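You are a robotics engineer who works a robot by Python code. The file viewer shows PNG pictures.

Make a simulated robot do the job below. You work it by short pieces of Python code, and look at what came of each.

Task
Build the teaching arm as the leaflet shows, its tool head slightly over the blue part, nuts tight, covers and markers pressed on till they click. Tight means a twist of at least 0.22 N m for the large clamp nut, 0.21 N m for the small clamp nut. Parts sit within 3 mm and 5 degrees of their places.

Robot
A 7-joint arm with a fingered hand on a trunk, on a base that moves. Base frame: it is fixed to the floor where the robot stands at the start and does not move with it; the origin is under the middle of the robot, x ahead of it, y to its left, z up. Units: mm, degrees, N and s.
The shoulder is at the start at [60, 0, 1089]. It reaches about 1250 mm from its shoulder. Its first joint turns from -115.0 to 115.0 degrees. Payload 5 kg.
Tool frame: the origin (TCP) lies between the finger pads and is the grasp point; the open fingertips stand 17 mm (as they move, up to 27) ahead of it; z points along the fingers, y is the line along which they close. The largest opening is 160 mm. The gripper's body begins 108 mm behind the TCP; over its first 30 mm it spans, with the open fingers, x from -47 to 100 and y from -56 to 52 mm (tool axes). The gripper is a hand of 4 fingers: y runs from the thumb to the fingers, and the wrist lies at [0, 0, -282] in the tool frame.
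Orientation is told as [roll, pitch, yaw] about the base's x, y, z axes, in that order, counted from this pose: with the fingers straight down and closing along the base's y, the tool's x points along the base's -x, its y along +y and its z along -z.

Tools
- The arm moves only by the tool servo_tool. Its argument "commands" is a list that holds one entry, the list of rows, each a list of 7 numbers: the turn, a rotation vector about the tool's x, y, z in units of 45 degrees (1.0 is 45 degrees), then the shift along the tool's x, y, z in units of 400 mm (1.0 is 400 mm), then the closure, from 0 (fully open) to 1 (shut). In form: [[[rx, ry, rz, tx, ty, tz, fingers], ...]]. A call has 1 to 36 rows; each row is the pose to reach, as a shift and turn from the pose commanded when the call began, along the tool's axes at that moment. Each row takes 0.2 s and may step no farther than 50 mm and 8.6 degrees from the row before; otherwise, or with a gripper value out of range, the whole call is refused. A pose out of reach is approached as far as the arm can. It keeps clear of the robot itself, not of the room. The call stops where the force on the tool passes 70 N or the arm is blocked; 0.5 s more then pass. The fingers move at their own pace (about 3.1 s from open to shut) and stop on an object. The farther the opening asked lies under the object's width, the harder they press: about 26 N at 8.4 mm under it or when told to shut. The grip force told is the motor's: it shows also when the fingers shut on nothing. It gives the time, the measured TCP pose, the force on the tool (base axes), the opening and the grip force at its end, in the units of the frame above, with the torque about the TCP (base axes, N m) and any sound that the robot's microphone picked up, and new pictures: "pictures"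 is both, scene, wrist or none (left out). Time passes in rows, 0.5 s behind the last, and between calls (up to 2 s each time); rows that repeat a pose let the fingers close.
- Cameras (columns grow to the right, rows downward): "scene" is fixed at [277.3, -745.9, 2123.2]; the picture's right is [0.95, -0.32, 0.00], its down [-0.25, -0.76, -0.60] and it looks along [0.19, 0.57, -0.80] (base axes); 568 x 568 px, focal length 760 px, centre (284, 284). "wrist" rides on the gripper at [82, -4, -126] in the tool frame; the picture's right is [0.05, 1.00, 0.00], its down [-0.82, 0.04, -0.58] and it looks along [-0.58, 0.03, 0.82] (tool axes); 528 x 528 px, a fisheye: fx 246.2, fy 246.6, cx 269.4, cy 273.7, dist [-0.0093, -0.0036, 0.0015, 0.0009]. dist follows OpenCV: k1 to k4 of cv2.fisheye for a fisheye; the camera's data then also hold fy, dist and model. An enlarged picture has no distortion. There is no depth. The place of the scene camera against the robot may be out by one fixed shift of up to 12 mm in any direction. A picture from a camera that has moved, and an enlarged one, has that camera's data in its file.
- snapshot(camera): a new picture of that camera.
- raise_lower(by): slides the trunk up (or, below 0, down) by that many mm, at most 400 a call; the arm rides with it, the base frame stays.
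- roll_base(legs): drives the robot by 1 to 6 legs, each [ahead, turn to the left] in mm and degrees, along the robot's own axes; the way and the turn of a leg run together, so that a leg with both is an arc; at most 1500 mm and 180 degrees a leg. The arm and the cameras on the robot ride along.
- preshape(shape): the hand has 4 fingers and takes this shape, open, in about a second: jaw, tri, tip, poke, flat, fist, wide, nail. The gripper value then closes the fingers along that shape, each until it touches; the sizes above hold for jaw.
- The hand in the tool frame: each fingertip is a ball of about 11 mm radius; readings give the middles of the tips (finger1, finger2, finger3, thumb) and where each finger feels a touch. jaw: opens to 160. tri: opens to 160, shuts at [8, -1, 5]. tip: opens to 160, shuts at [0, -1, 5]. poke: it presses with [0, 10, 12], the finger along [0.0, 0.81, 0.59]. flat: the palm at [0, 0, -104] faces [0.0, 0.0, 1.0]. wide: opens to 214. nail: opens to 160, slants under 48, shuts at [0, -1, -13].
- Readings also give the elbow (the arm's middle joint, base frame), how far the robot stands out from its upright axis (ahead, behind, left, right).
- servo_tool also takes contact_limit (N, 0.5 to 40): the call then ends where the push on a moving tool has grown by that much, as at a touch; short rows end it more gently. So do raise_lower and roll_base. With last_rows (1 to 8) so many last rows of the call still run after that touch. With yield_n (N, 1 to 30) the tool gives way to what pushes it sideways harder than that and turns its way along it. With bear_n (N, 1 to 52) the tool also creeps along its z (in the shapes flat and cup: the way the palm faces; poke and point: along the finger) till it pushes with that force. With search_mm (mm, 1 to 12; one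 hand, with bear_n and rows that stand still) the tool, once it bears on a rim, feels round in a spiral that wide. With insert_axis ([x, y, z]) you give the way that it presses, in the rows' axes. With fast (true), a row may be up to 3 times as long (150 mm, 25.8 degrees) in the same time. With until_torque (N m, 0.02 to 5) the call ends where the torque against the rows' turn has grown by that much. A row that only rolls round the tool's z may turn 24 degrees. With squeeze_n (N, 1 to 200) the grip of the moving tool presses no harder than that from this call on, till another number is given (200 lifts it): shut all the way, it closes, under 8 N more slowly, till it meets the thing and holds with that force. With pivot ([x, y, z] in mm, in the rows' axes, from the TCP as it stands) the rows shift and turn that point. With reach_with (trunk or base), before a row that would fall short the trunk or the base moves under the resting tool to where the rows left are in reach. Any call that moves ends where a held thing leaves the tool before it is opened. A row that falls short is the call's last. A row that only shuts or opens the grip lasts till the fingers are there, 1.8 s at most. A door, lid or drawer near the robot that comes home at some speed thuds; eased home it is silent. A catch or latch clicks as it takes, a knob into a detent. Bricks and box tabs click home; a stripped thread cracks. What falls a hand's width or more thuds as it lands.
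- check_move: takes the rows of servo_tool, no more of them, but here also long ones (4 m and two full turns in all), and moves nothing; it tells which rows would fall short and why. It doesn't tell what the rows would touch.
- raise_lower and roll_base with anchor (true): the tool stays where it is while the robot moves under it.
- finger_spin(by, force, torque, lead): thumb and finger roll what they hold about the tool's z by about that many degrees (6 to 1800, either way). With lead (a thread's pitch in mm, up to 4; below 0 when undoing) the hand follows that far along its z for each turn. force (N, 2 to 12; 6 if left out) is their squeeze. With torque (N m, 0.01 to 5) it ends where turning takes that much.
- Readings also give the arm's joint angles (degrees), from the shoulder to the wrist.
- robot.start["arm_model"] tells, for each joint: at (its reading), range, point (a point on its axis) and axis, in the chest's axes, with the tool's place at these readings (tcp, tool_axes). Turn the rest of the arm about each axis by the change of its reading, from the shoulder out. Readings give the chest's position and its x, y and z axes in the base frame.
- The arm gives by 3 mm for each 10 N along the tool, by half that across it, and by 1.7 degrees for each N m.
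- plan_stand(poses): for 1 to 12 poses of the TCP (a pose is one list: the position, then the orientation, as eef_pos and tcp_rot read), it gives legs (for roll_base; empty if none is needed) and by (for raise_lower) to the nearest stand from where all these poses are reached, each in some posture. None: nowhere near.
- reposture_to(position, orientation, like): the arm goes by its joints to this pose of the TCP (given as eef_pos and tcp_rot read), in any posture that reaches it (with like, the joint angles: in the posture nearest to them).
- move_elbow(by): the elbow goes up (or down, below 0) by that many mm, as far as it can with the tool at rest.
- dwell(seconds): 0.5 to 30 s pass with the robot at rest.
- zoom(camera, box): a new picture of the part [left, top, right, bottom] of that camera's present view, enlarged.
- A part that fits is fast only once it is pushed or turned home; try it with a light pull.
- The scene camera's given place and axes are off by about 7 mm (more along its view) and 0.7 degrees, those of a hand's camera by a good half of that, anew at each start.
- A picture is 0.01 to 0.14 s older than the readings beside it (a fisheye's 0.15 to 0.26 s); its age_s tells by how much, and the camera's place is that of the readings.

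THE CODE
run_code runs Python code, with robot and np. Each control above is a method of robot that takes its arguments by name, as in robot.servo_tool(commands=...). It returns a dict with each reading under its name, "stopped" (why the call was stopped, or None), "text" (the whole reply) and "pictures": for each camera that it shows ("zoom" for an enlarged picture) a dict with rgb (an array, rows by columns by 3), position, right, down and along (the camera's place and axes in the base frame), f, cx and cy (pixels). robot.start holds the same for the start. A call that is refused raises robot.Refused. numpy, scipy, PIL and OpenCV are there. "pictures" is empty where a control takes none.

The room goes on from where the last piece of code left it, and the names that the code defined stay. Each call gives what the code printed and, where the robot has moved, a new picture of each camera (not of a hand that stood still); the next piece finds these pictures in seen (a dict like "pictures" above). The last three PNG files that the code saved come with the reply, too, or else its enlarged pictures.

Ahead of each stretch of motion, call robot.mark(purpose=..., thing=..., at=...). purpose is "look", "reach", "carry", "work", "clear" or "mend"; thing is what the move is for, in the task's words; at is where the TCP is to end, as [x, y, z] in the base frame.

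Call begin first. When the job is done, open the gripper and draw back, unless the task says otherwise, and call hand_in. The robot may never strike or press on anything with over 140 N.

Request:
begin()

```text
The code runs in /workdir/runs/start0.
t: 0.0
eef_pos: [437.2, -463.9, 1210.3]
tcp_rot: [0.1, -0.1, 0.0]
ft_force: [-0.2, 0.6, -0.4]
ft_torque: [0.01, 0.01, 0.01]
grip_width: 160.0
grasp_force: 0.0
shape: jaw
fingertips: [[30.3, 90.3, 7.5], [-0.7, 89.3, 7.1], [-30.0, 89.8, 7.2], [-0.1, -92.1, 3.8]]
joint angles: [55.1, 11.6, 4.9, 93.4, -0.9, 75.0, -140.1]
elbow: [142.7, -115.6, 1568.5]
trunk travel left (down, up): [-444.0, 546.0]
robot x, y, heading: [-1.2, -0.3, -0.1]
stands out: [498.0, 310.0, 350.0, 573.0]
chest position: [0.7, -0.5, 1088.2]
chest axes: [[1.0, 0.0, 0.0], [0.0, 1.0, 0.0001], [0.0, -0.0001, 1.0]]
at 0 s; pictures: scene, wrist
```

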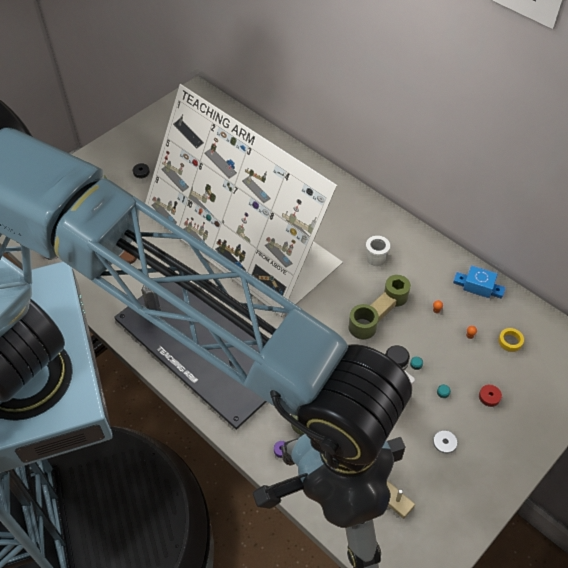

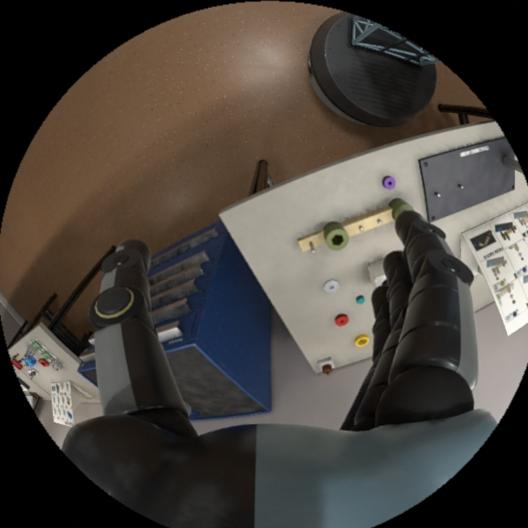

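```python
from PIL import Image
import os
print(robot.start.keys())
print(robot.start['arm_model'])
for k,v in robot.start['pictures'].items():
    print(k,{a:(b if a!='rgb' else b.shape) for a,b in v.items()})
def save(p,name,scale=1):
    im=Image.fromarray(p['rgb'] if isinstance(p,dict) else p)
    if scale!=1: im=im.resize((int(im.width*scale),int(im.height*scale)),Image.LANCZOS)
    im.save(name)
z=robot.zoom(camera='scene',box=[140,80,350,290])
print(z['text'])
save(z['pictures']['zoom'],'z1.png',2)
print({a:(b if a!='rgb' else b.shape) for a,b in z['pictures']['zoom'].items()})
```

```text
dict_keys(['stopped', 'text', 't', 'eef_pos', 'tcp_rot', 'ft_force', 'ft_torque', 'grip_width', 'grasp_force', 'shape', 'fingertips', 'joint angles', 'elbow', 'trunk travel left (down, up)', 'robot x, y, heading', 'stands out', 'chest position', 'chest axes', 'pictures', 'arm_model'])
{'at': [55.1, 11.61, 4.85, 93.38, -0.92, 75.01, -140.11], 'range': [[-112.0, 112.0], [-18.0, 155.0], [-147.0, 147.0], [2.0, 147.0], [-164.0, 164.0], [-115.0, 115.0], [-172.0, 172.0]], 'point': [[60.0, 0.1, -99.9], [60.0, 0.1, 0.1], [77.2, -24.6, 146.8], [144.6, -114.8, 480.4], [242.5, -233.1, 484.1], [436.8, -465.3, 403.3], [436.9, -465.3, 333.3]], 'axis': [[0.0, -0.0001, -1.0], [0.8202, 0.5721, 0.0], [0.1151, -0.165, 0.9795], [0.7698, 0.638, 0.017], [0.6199, -0.7411, -0.258], [0.7673, 0.6413, 0.0014], [0.0015, 0.0004, -1.0]], 'slides': [False, False, False, False, False, False, False], 'tcp': [437.2, -465.2, 121.5], 'tool_axes': [[-1.0, 0.0, -0.0015], [0.0, 1.0, 0.0004], [0.0015, 0.0004, -1.0]]}
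scene {'position': array([ 277.3, -745.9, 2123.2]), 'right': array([ 0.9483, -0.3173,  0.    ]), 'down': array([-0.2543, -0.7602, -0.5979]), 'along': array([ 0.1897,  0.567 , -0.8016]), 'f': 759.7, 'cx': 284.0, 'cy': 284.0, 'age_s': 0.036, 'rgb': (568, 568, 3)}
wrist {'position': array([ 354.8, -469.9, 1336.1]), 'right': array([-5.250e-02,  9.987e-01, -9.000e-04]), 'down': array([0.8132, 0.0432, 0.5804]), 'along': array([ 0.5797,  0.0298, -0.8143]), 'f': 246.2, 'cx': 269.4, 'cy': 273.7, 'fy': 246.6, 'dist': array([-0.0093, -0.0036,  0.0015,  0.0009]), 'model': 'fisheye', 'age_s': 0.167, 'rgb': (528, 528, 3)}
2.70 times; it has an f, cx and cy of its own
{'position': array([ 277.3, -745.9, 2123.2]), 'right': array([ 0.9483, -0.3173,  0.    ]), 'down': array([-0.2543, -0.7602, -0.5979]), 'along': array([ 0.1897,  0.567 , -0.8016]), 'f': 2054.8, 'cx': 389.5, 'cy': 551.8, 'age_s': 0.036, 'rgb': (568, 568, 3)}
at 0 s; pictures: z1.png
```

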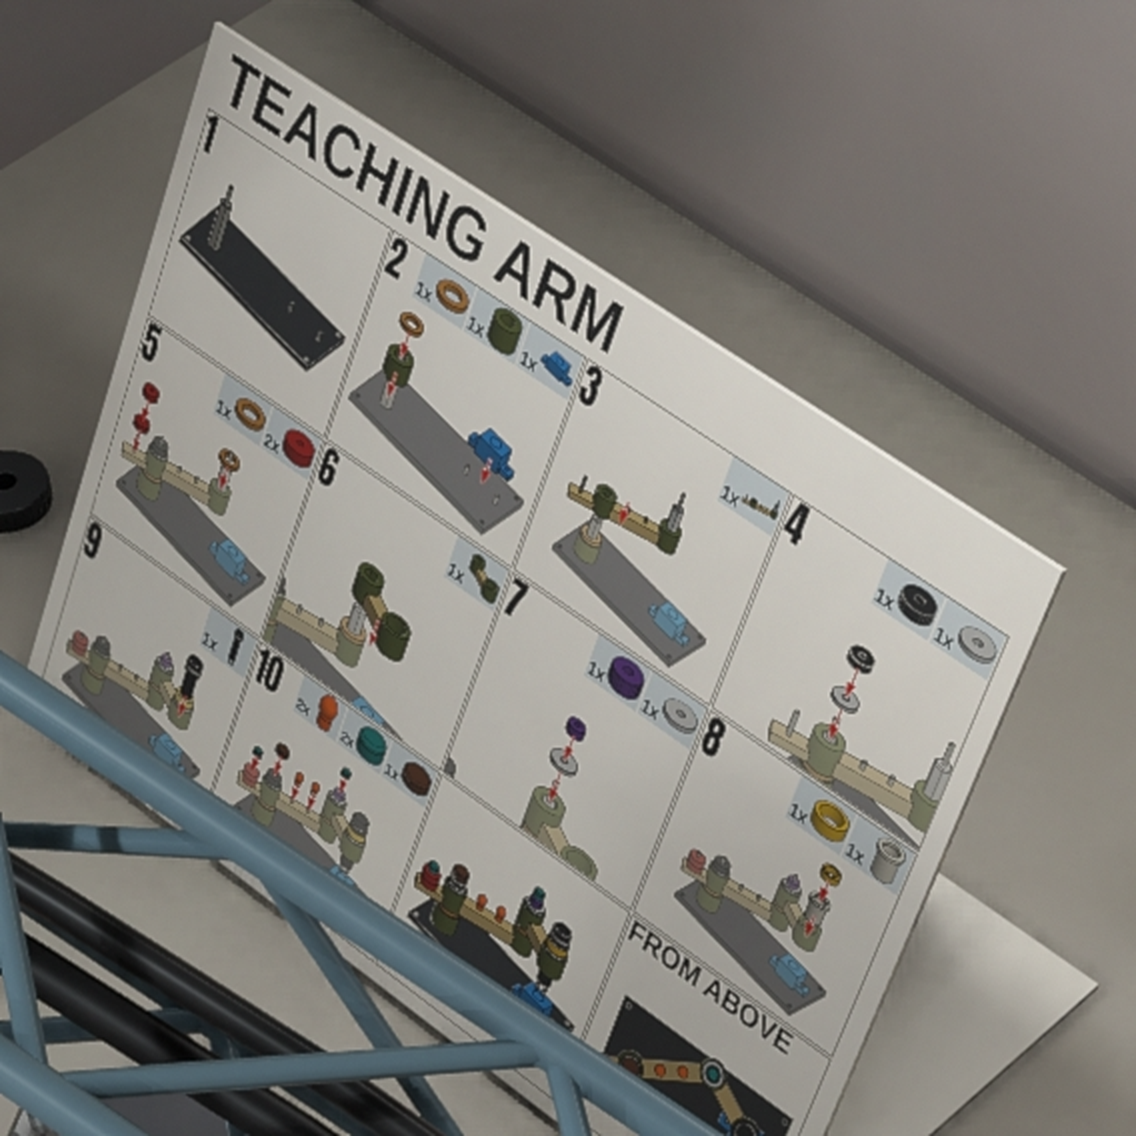

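```python
def zs(box,name,cam='scene',scale=2):
    z=robot.zoom(camera=cam,box=list(box))['pictures']['zoom']
    save(z,name,scale); return z
a=zs([160,95,255,190],'z1.png')
b=zs([225,135,320,230],'z2.png')
c=zs([145,135,240,230],'z3.png')
```

```text
at 0 s; pictures: z1.png, z2.png, z3.png
```

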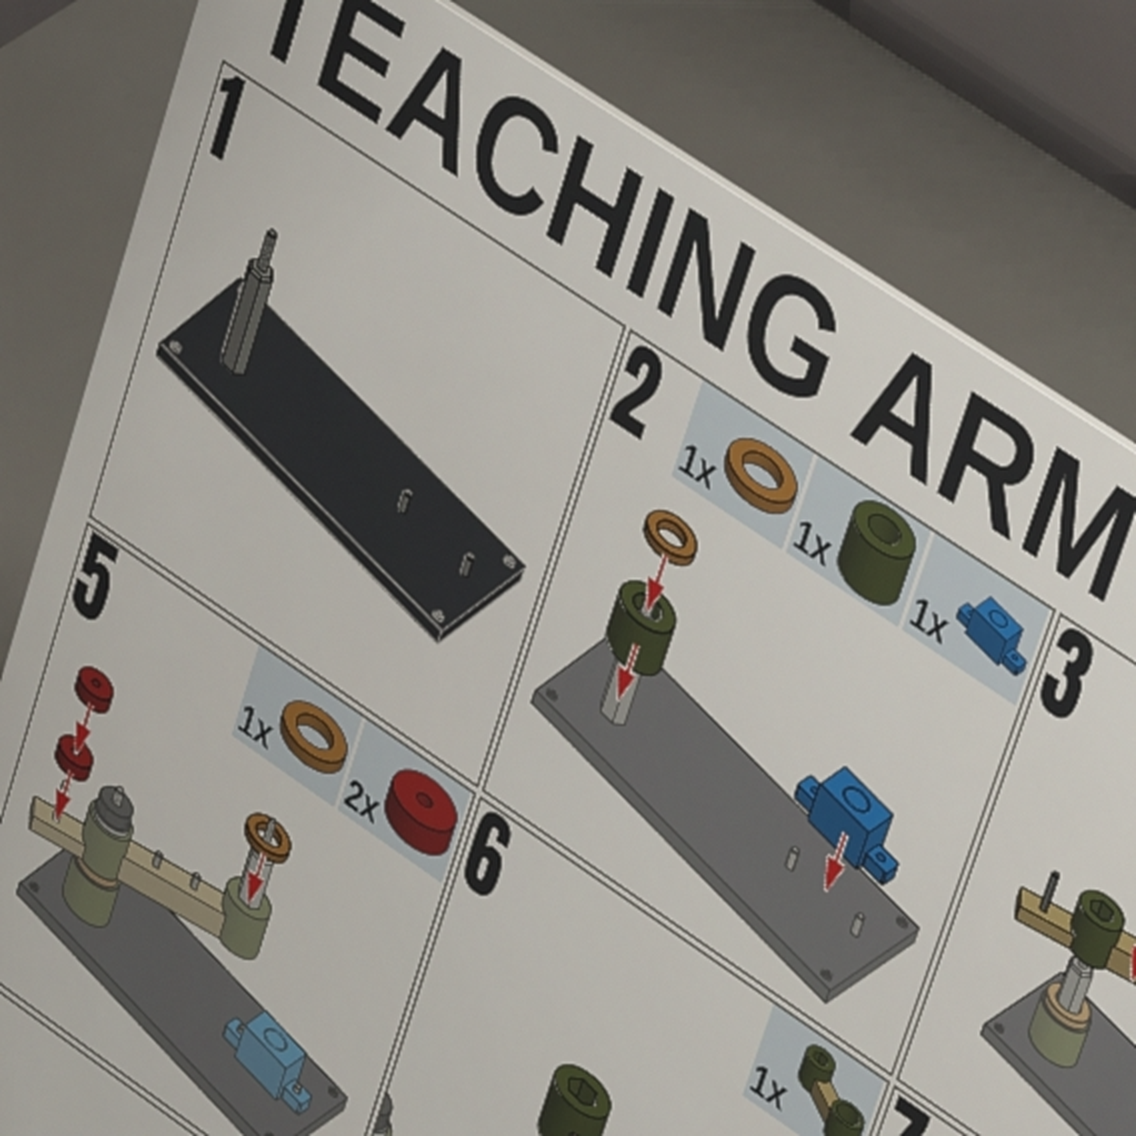

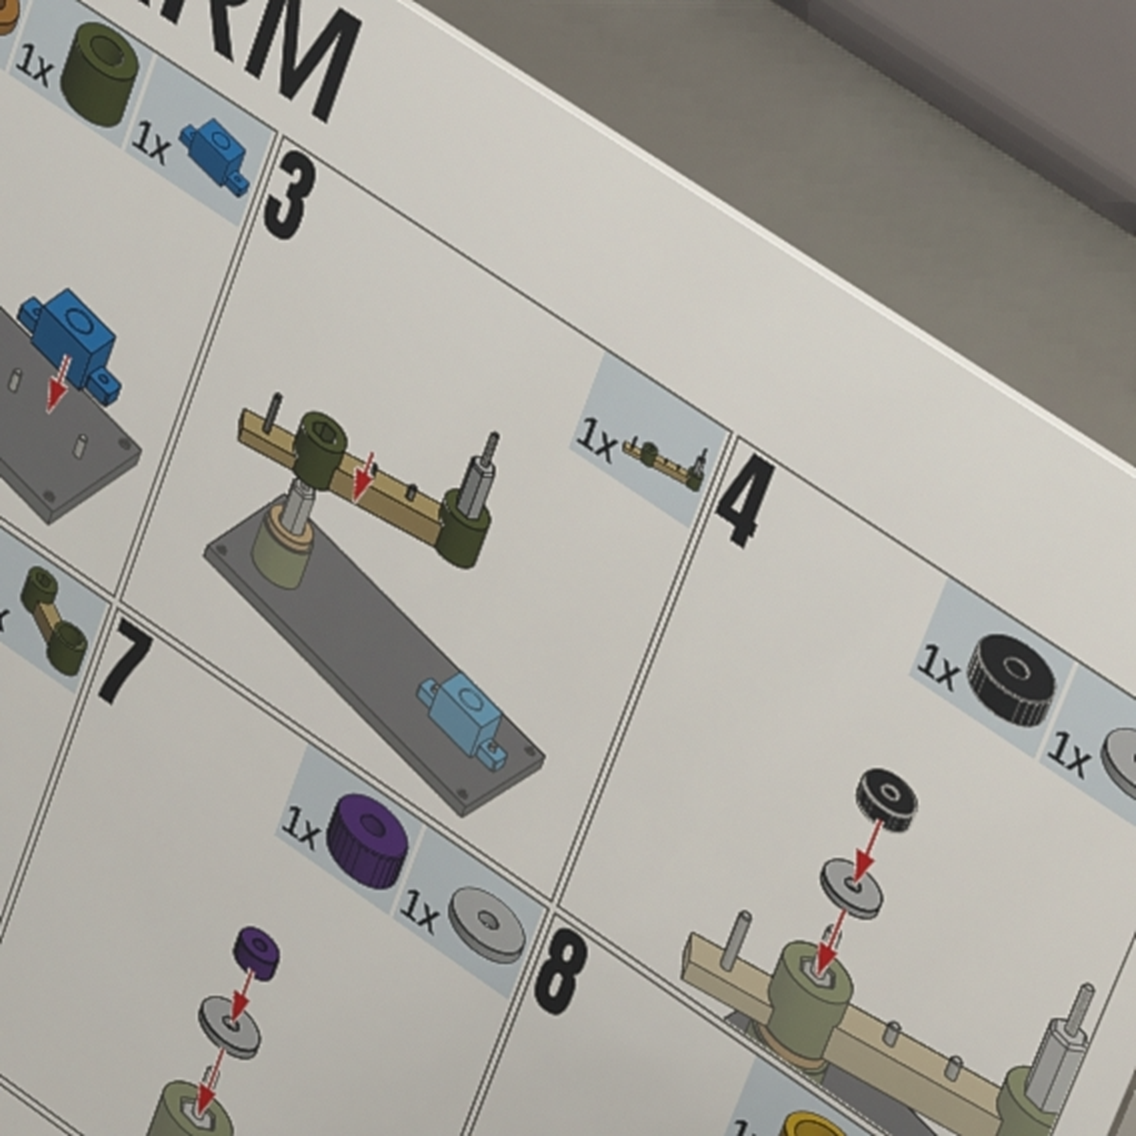

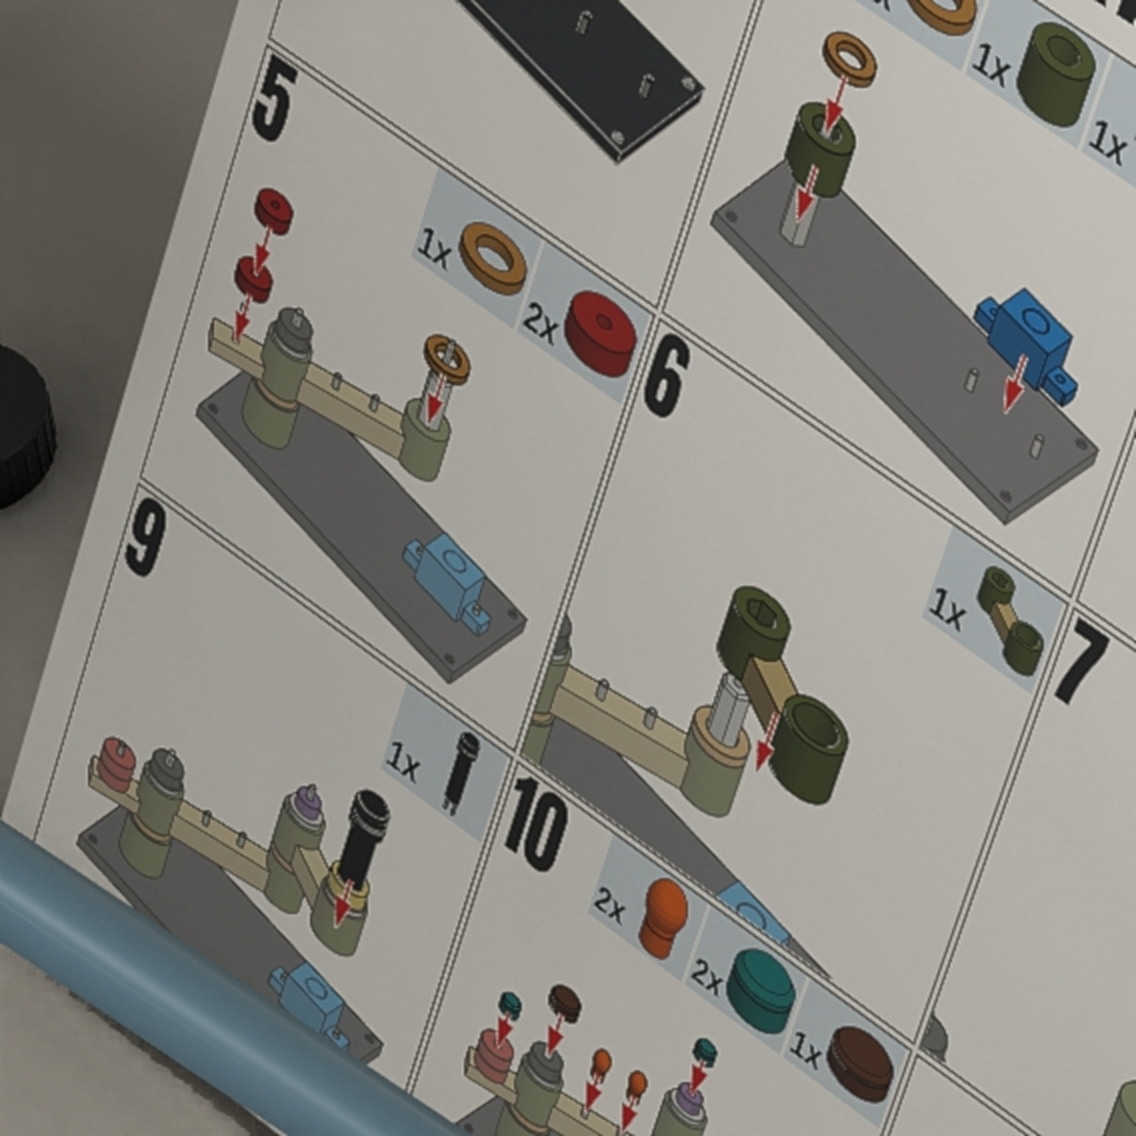

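```python
a=zs([170,190,265,285],'z1.png')
b=zs([230,200,325,295],'z2.png')
c=zs([340,220,540,420],'z3.png')
```

```text
at 0 s; pictures: z1.png, z2.png, z3.png
```

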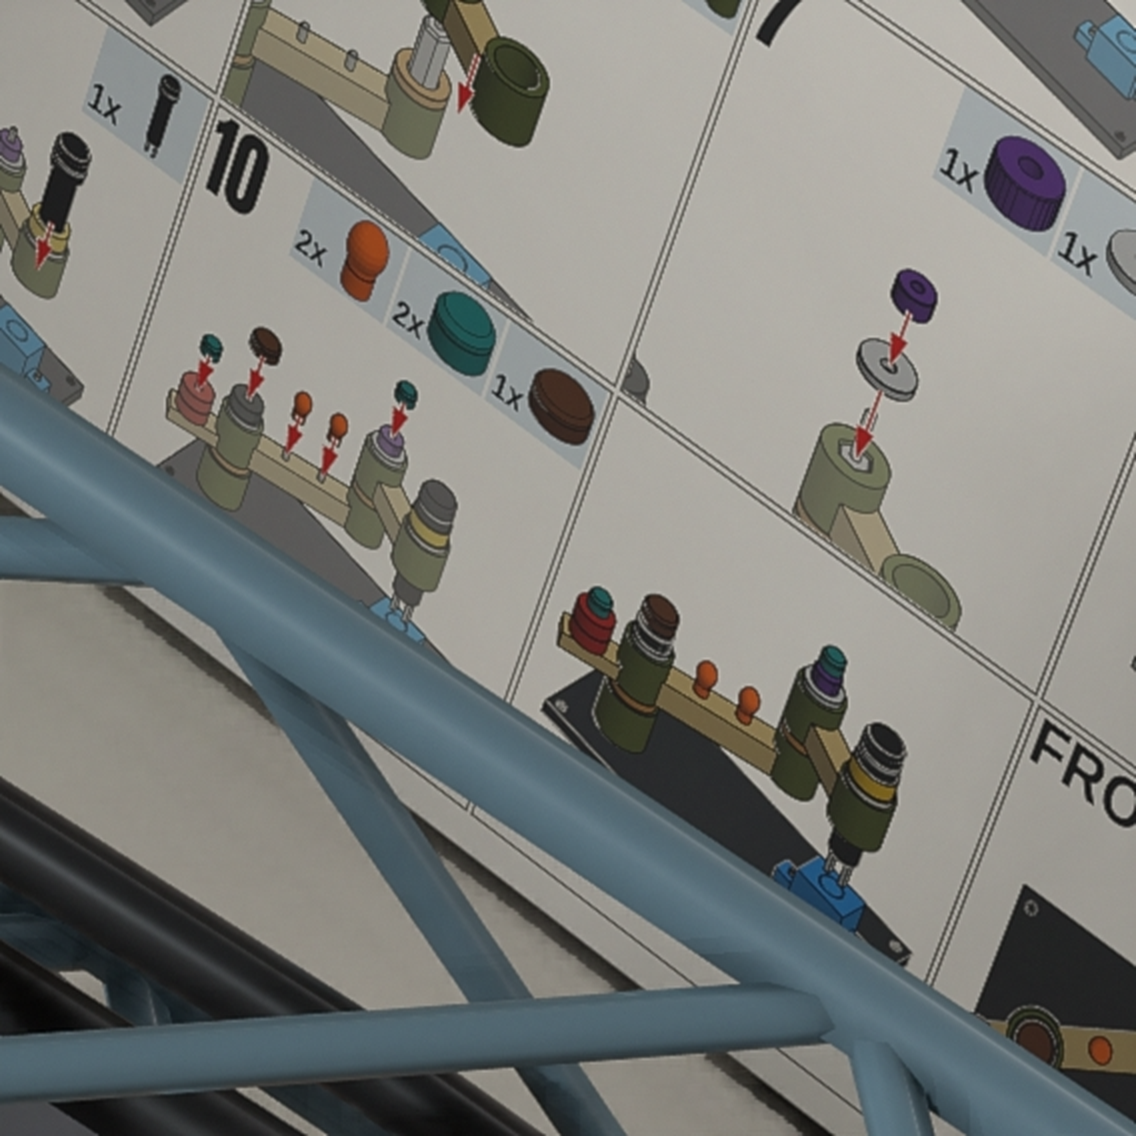

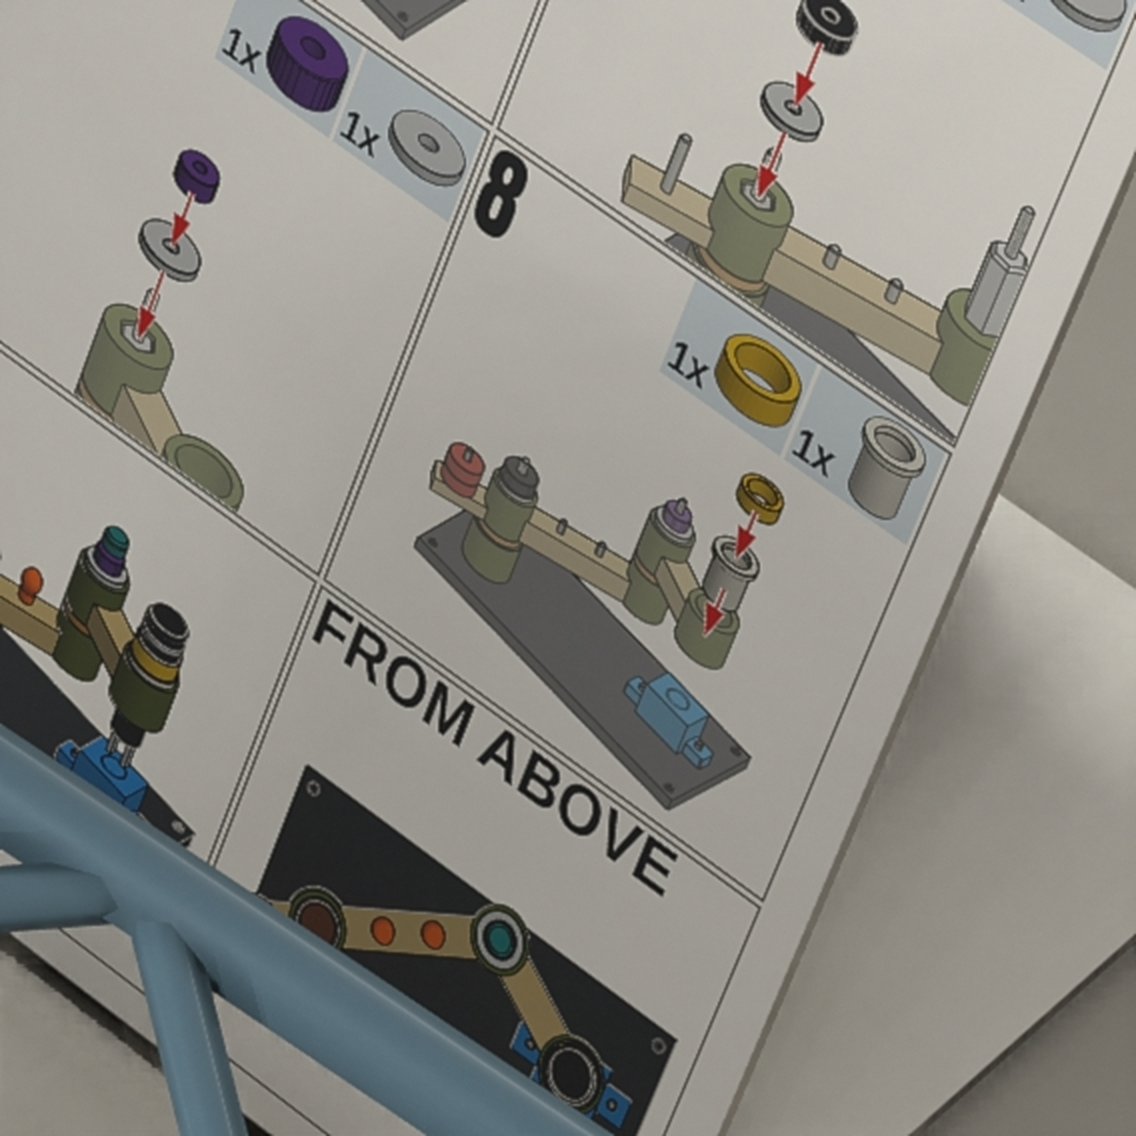

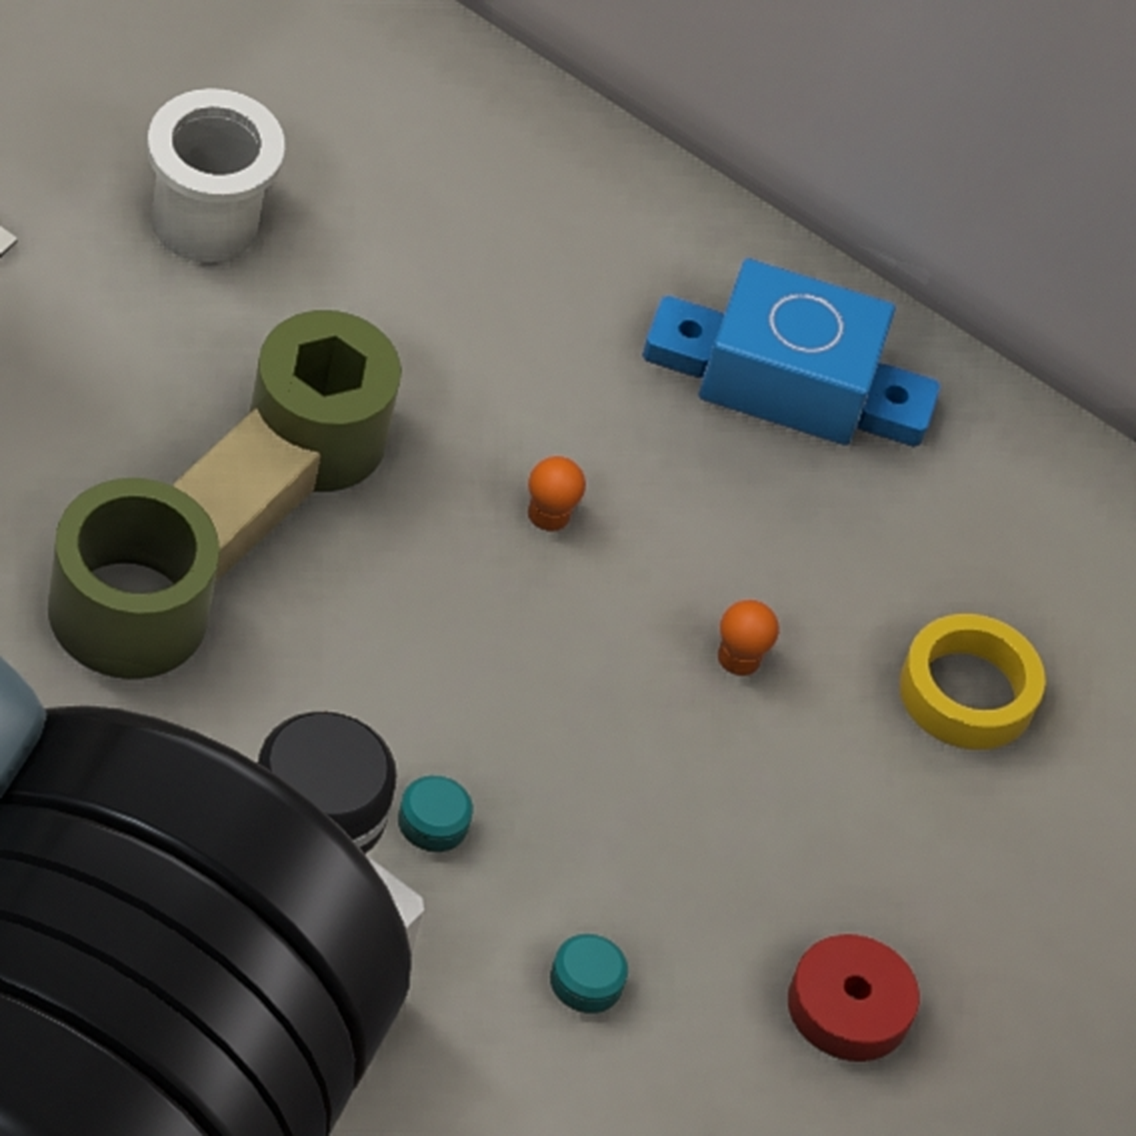

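```python
a=zs([280,160,440,320],'z1.png','wrist')
b=zs([400,120,528,248],'z2.png','wrist')
c=zs([60,140,260,340],'z3.png')
print({k:v for k,v in a.items() if k!='rgb'})
```

```text
{'position': array([ 354.8, -469.9, 1336.1]), 'right': array([-5.250e-02,  9.987e-01, -9.000e-04]), 'down': array([0.8132, 0.0432, 0.5804]), 'along': array([ 0.5797,  0.0298, -0.8143]), 'f': 598.0, 'cx': -26.1, 'cy': 379.4, 'age_s': 0.167}
at 0 s; pictures: z1.png, z2.png, z3.png
```

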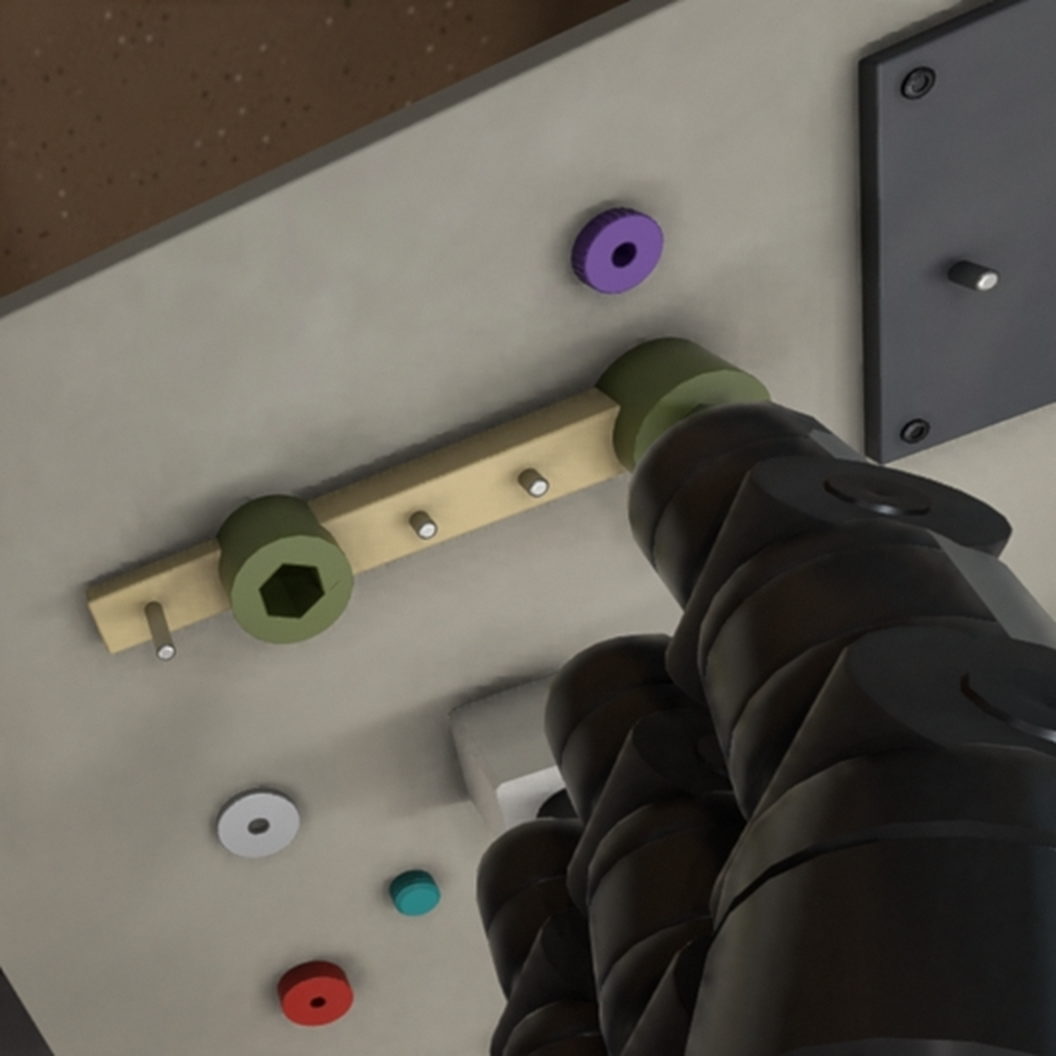

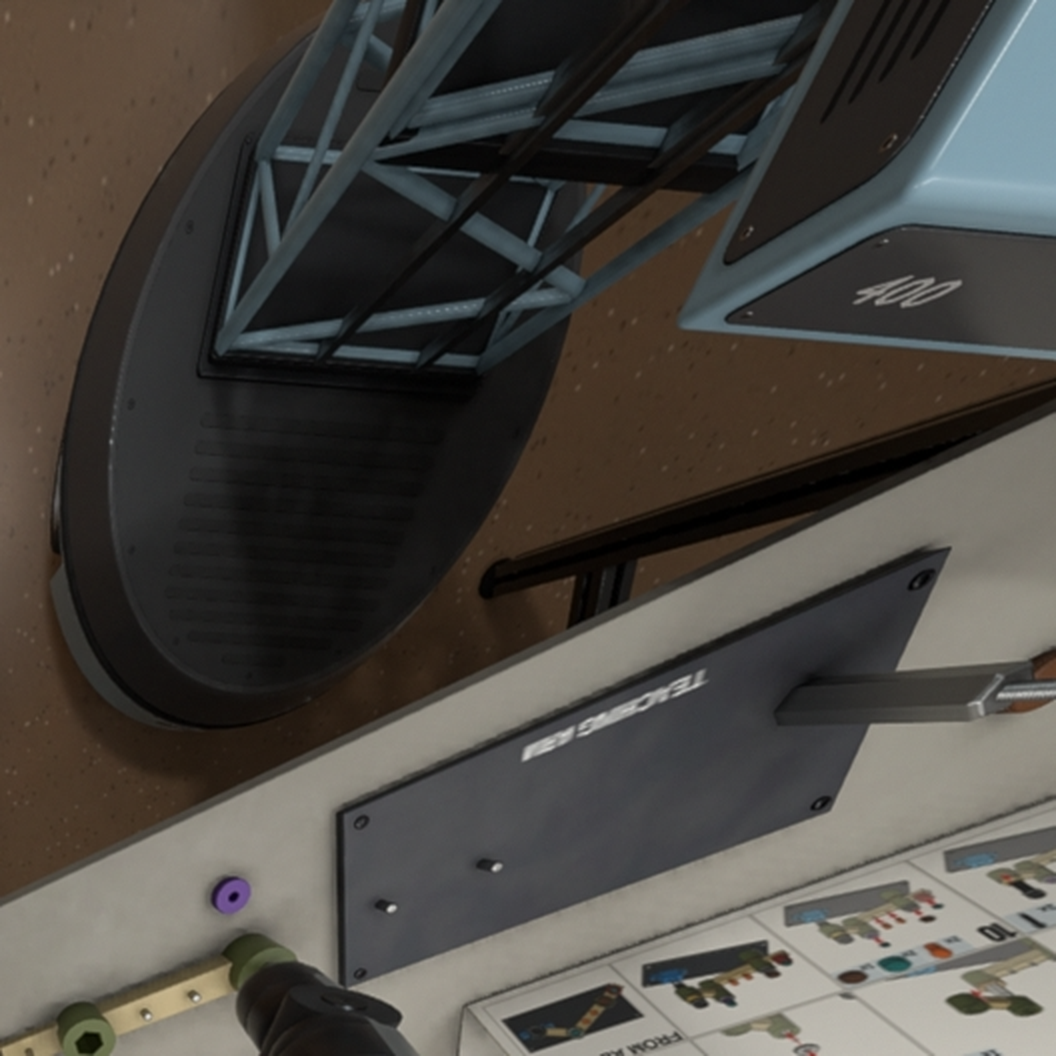

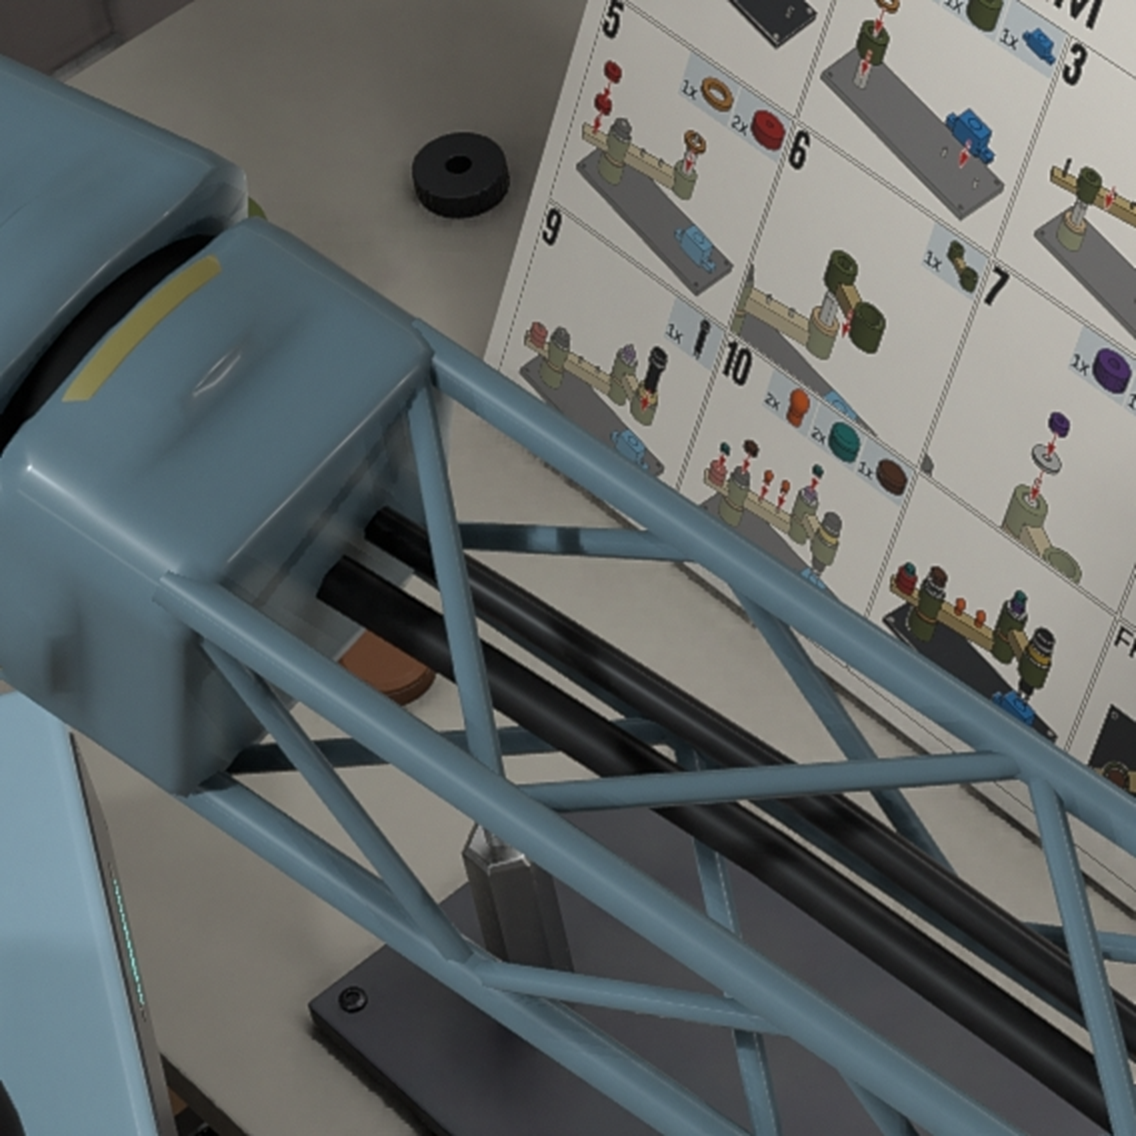

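```python
import cv2
from scipy.spatial.transform import Rotation as Rot
np.set_printoptions(precision=1,suppress=True,linewidth=160)
def ray(p,u,v):
    if p.get('model')=='fisheye':
        K=np.array([[p['f'],0,p['cx']],[0,p['fy'],p['cy']],[0,0,1]])
        x,y=cv2.fisheye.undistortPoints(np.array([[[u,v]]],float),K,np.array(p['dist'],float))[0,0]
    else:
        x=(u-p['cx'])/p['f'];y=(v-p['cy'])/p.get('fy',p['f'])
    d=np.array(p['along'])+x*np.array(p['right'])+y*np.array(p['down'])
    return np.array(p['position'],float),d/np.linalg.norm(d)
def proj(p,X):
    X=np.atleast_2d(np.array(X,float))-p['position']
    c=np.stack([X@p['right'],X@p['down'],X@p['along']],1)
    if p.get('model')=='fisheye':
        r=np.hypot(c[:,0],c[:,1]);th=np.arctan2(r,c[:,2]);k=p['dist']
        td=th*(1+k[0]*th**2+k[1]*th**4+k[2]*th**6+k[3]*th**8)
        return np.stack([p['cx']+p['f']*td*c[:,0]/r,p['cy']+p['fy']*td*c[:,1]/r],1)
    return np.stack([p['cx']+p['f']*c[:,0]/c[:,2],p['cy']+p['f']*c[:,1]/c[:,2]],1)
def onz(p,u,v,z):
    o,d=ray(p,u,v);return o+d*(z-o[2])/d[2]
def tri(rs):
    A=np.zeros((3,3));b=np.zeros(3)
    for o,d in rs:
        M=np.eye(3)-np.outer(d,d);A+=M;b+=M@o
    X=np.linalg.solve(A,b)
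    return X,[round(float(np.linalg.norm(np.cross(X-o,d))),1) for o,d in rs]
S0=robot.start['pictures']['scene'];W0=robot.start['pictures']['wrist']
wa=a;wb=b
sR=robot.zoom(camera='scene',box=[340,220,540,420])['pictures']['zoom']
sB=zs([220,370,480,630-62+0][0:2]+[418,568],'z1.png')
sC=zs([380,380,530,530],'z2.png')
print('red',tri([ray(sR,857/2,988/2),ray(wa,318/2,1001/2)]))
print('teal',tri([ray(sR,589/2,966/2),ray(wa,415/2,898/2)]))
print('washer',tri([ray(S0,445,441),ray(wa,259/2,826/2)]))
print('purple',tri([ray(S0,281,448),ray(wa,624/2,254/2)]))
```

```text
red (array([ 868.7, -218.8,  845.3]), [5.7, 5.7])
teal (array([ 791.6, -179.5,  837.2]), [6.0, 6.0])
washer (array([ 746.2, -276.8,  838. ]), [6.5, 6.5])
purple (array([ 472.9, -141.7,  732.3]), [0.3, 0.3])
at 0 s; pictures: z1.png, z2.png
```

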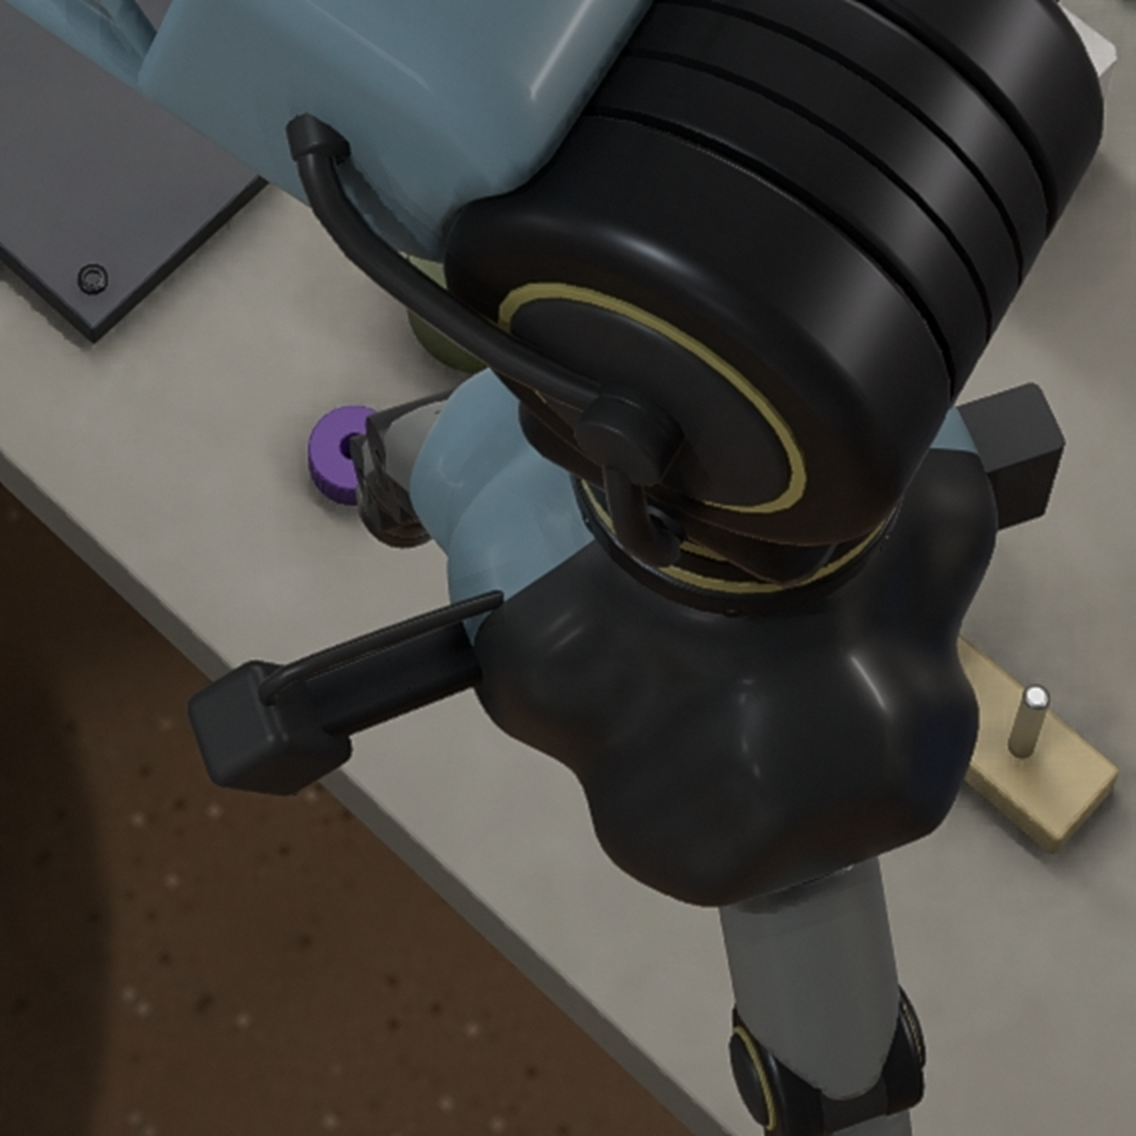

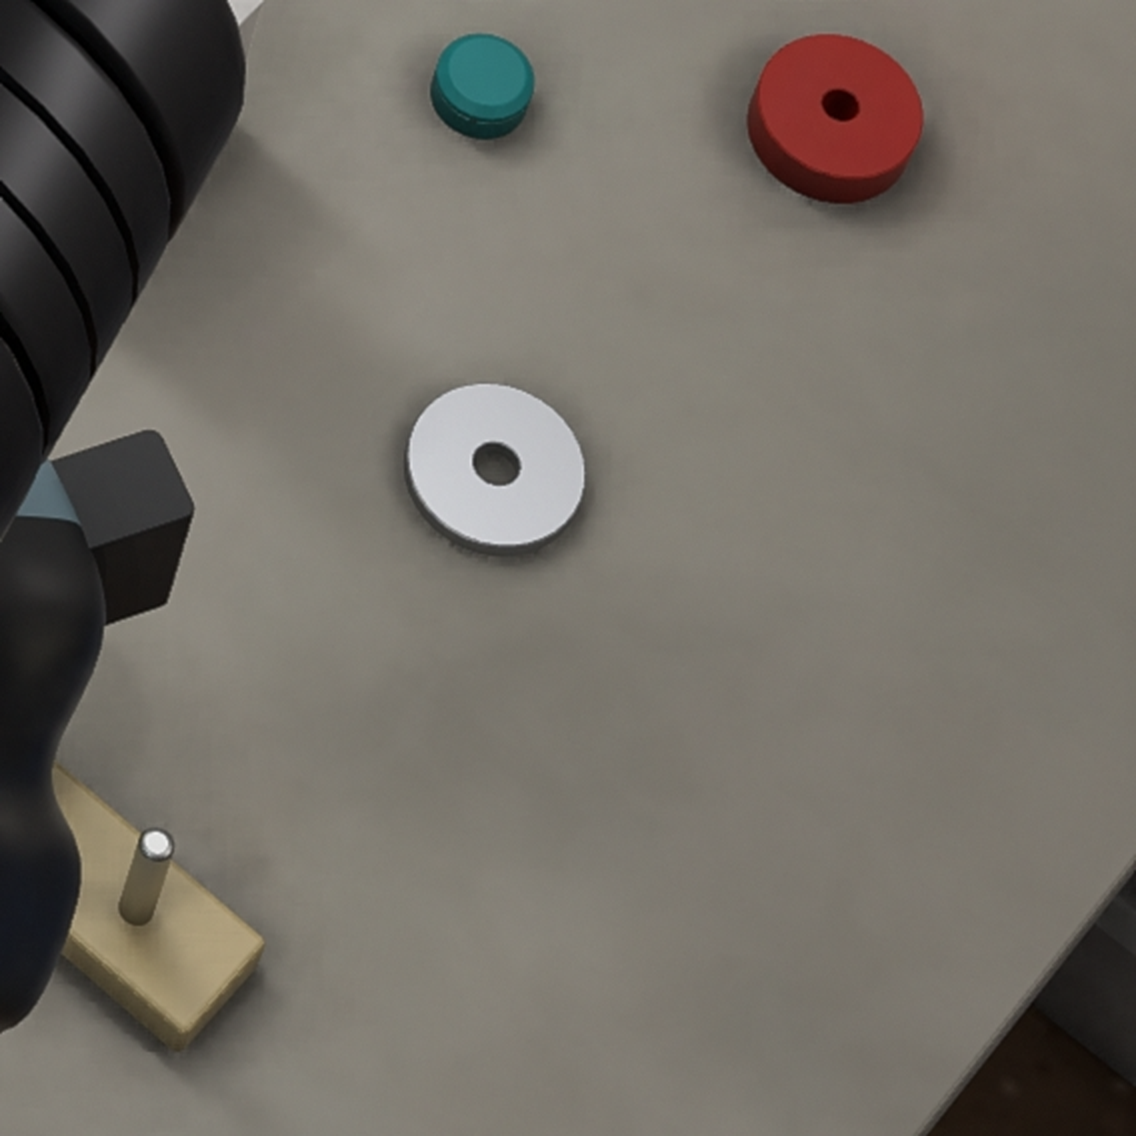

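```python
for n,uv in dict(tab_backleft=(200,73),tab_back=(568,315),tab_right1=(568,445),tab_right2=(478,568),tab_front1=(220,450),tab_front2=(348,568),plate_fl=(114,318),plate_fr=(236,428),nut=(141,170),green=(104,177),brown=(128,257),post_base=(153,312),leaf_br=(288,303),leaf_foot=(342,262),bush=(377,257),blue=(478,287),yellow=(511,342)).items():
    print(n,onz(S0,*uv,825))
print('wrist')
for n,uv in dict(plate_fr=(338/2,812/2),plate_br=(343/2,985/2),plate_fl=(950/2,547/2),plate_bl=(832/2,812/2),post=(795/2,703/2),pin1=(483/2,863/2),pin2=(380/2,905/2),purple=(232/2,897/2)).items():
    print(n,onz(wb,*uv,835))
for n,uv in dict(tab_fr=(221,213),tab_br=(316,375),yellow=(362,341)).items():
    print(n,onz(W0,*uv,825))
z=zs([300,330,360,390],'z1.png','wrist')
z=zs([440,150,528,300],'z2.png','wrist')
```

```text
tab_backleft [594.9 915.3 825. ]
tab_back [1116.3  -89.9  825. ]
tab_right1 [ 963.  -344.2  825. ]
tab_right2 [ 703.8 -490.4  825. ]
tab_front1 [ 352.8 -150.4  825. ]
tab_front2 [ 498.3 -421.6  825. ]
plate_fl [224.2 200.7 825. ]
plate_fr [ 393.1 -117.4  825. ]
nut [367.3 605.  825. ]
green [278.8 610.  825. ]
brown [284.  350.7 825. ]
post_base [303.8 189.9 825. ]
leaf_br [576.7 122.7 825. ]
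leaf_foot [723.3 189.  825. ]
bush [801.  177.7 825. ]
blue [973.  34. 825.]
yellow [ 972.4 -111.3  825. ]
wrist
plate_fr [ 382.7 -135.6  835. ]
plate_br [528.9 -56.  835. ]
plate_fl [212.7 194.  835. ]
plate_bl [361.1 275.3 835. ]
post [295.1 173.  835. ]
pin1 [413.8  10.6 835. ]
pin2 [452.7 -60.5 835. ]
purple [ 453.1 -198.5  835. ]
tab_fr [ 558.3 -567.9  825. ]
tab_br [1205.8 -238.6  825. ]
yellow [ 989.  -113.4  825. ]
at 0 s; pictures: z1.png, z2.png
```

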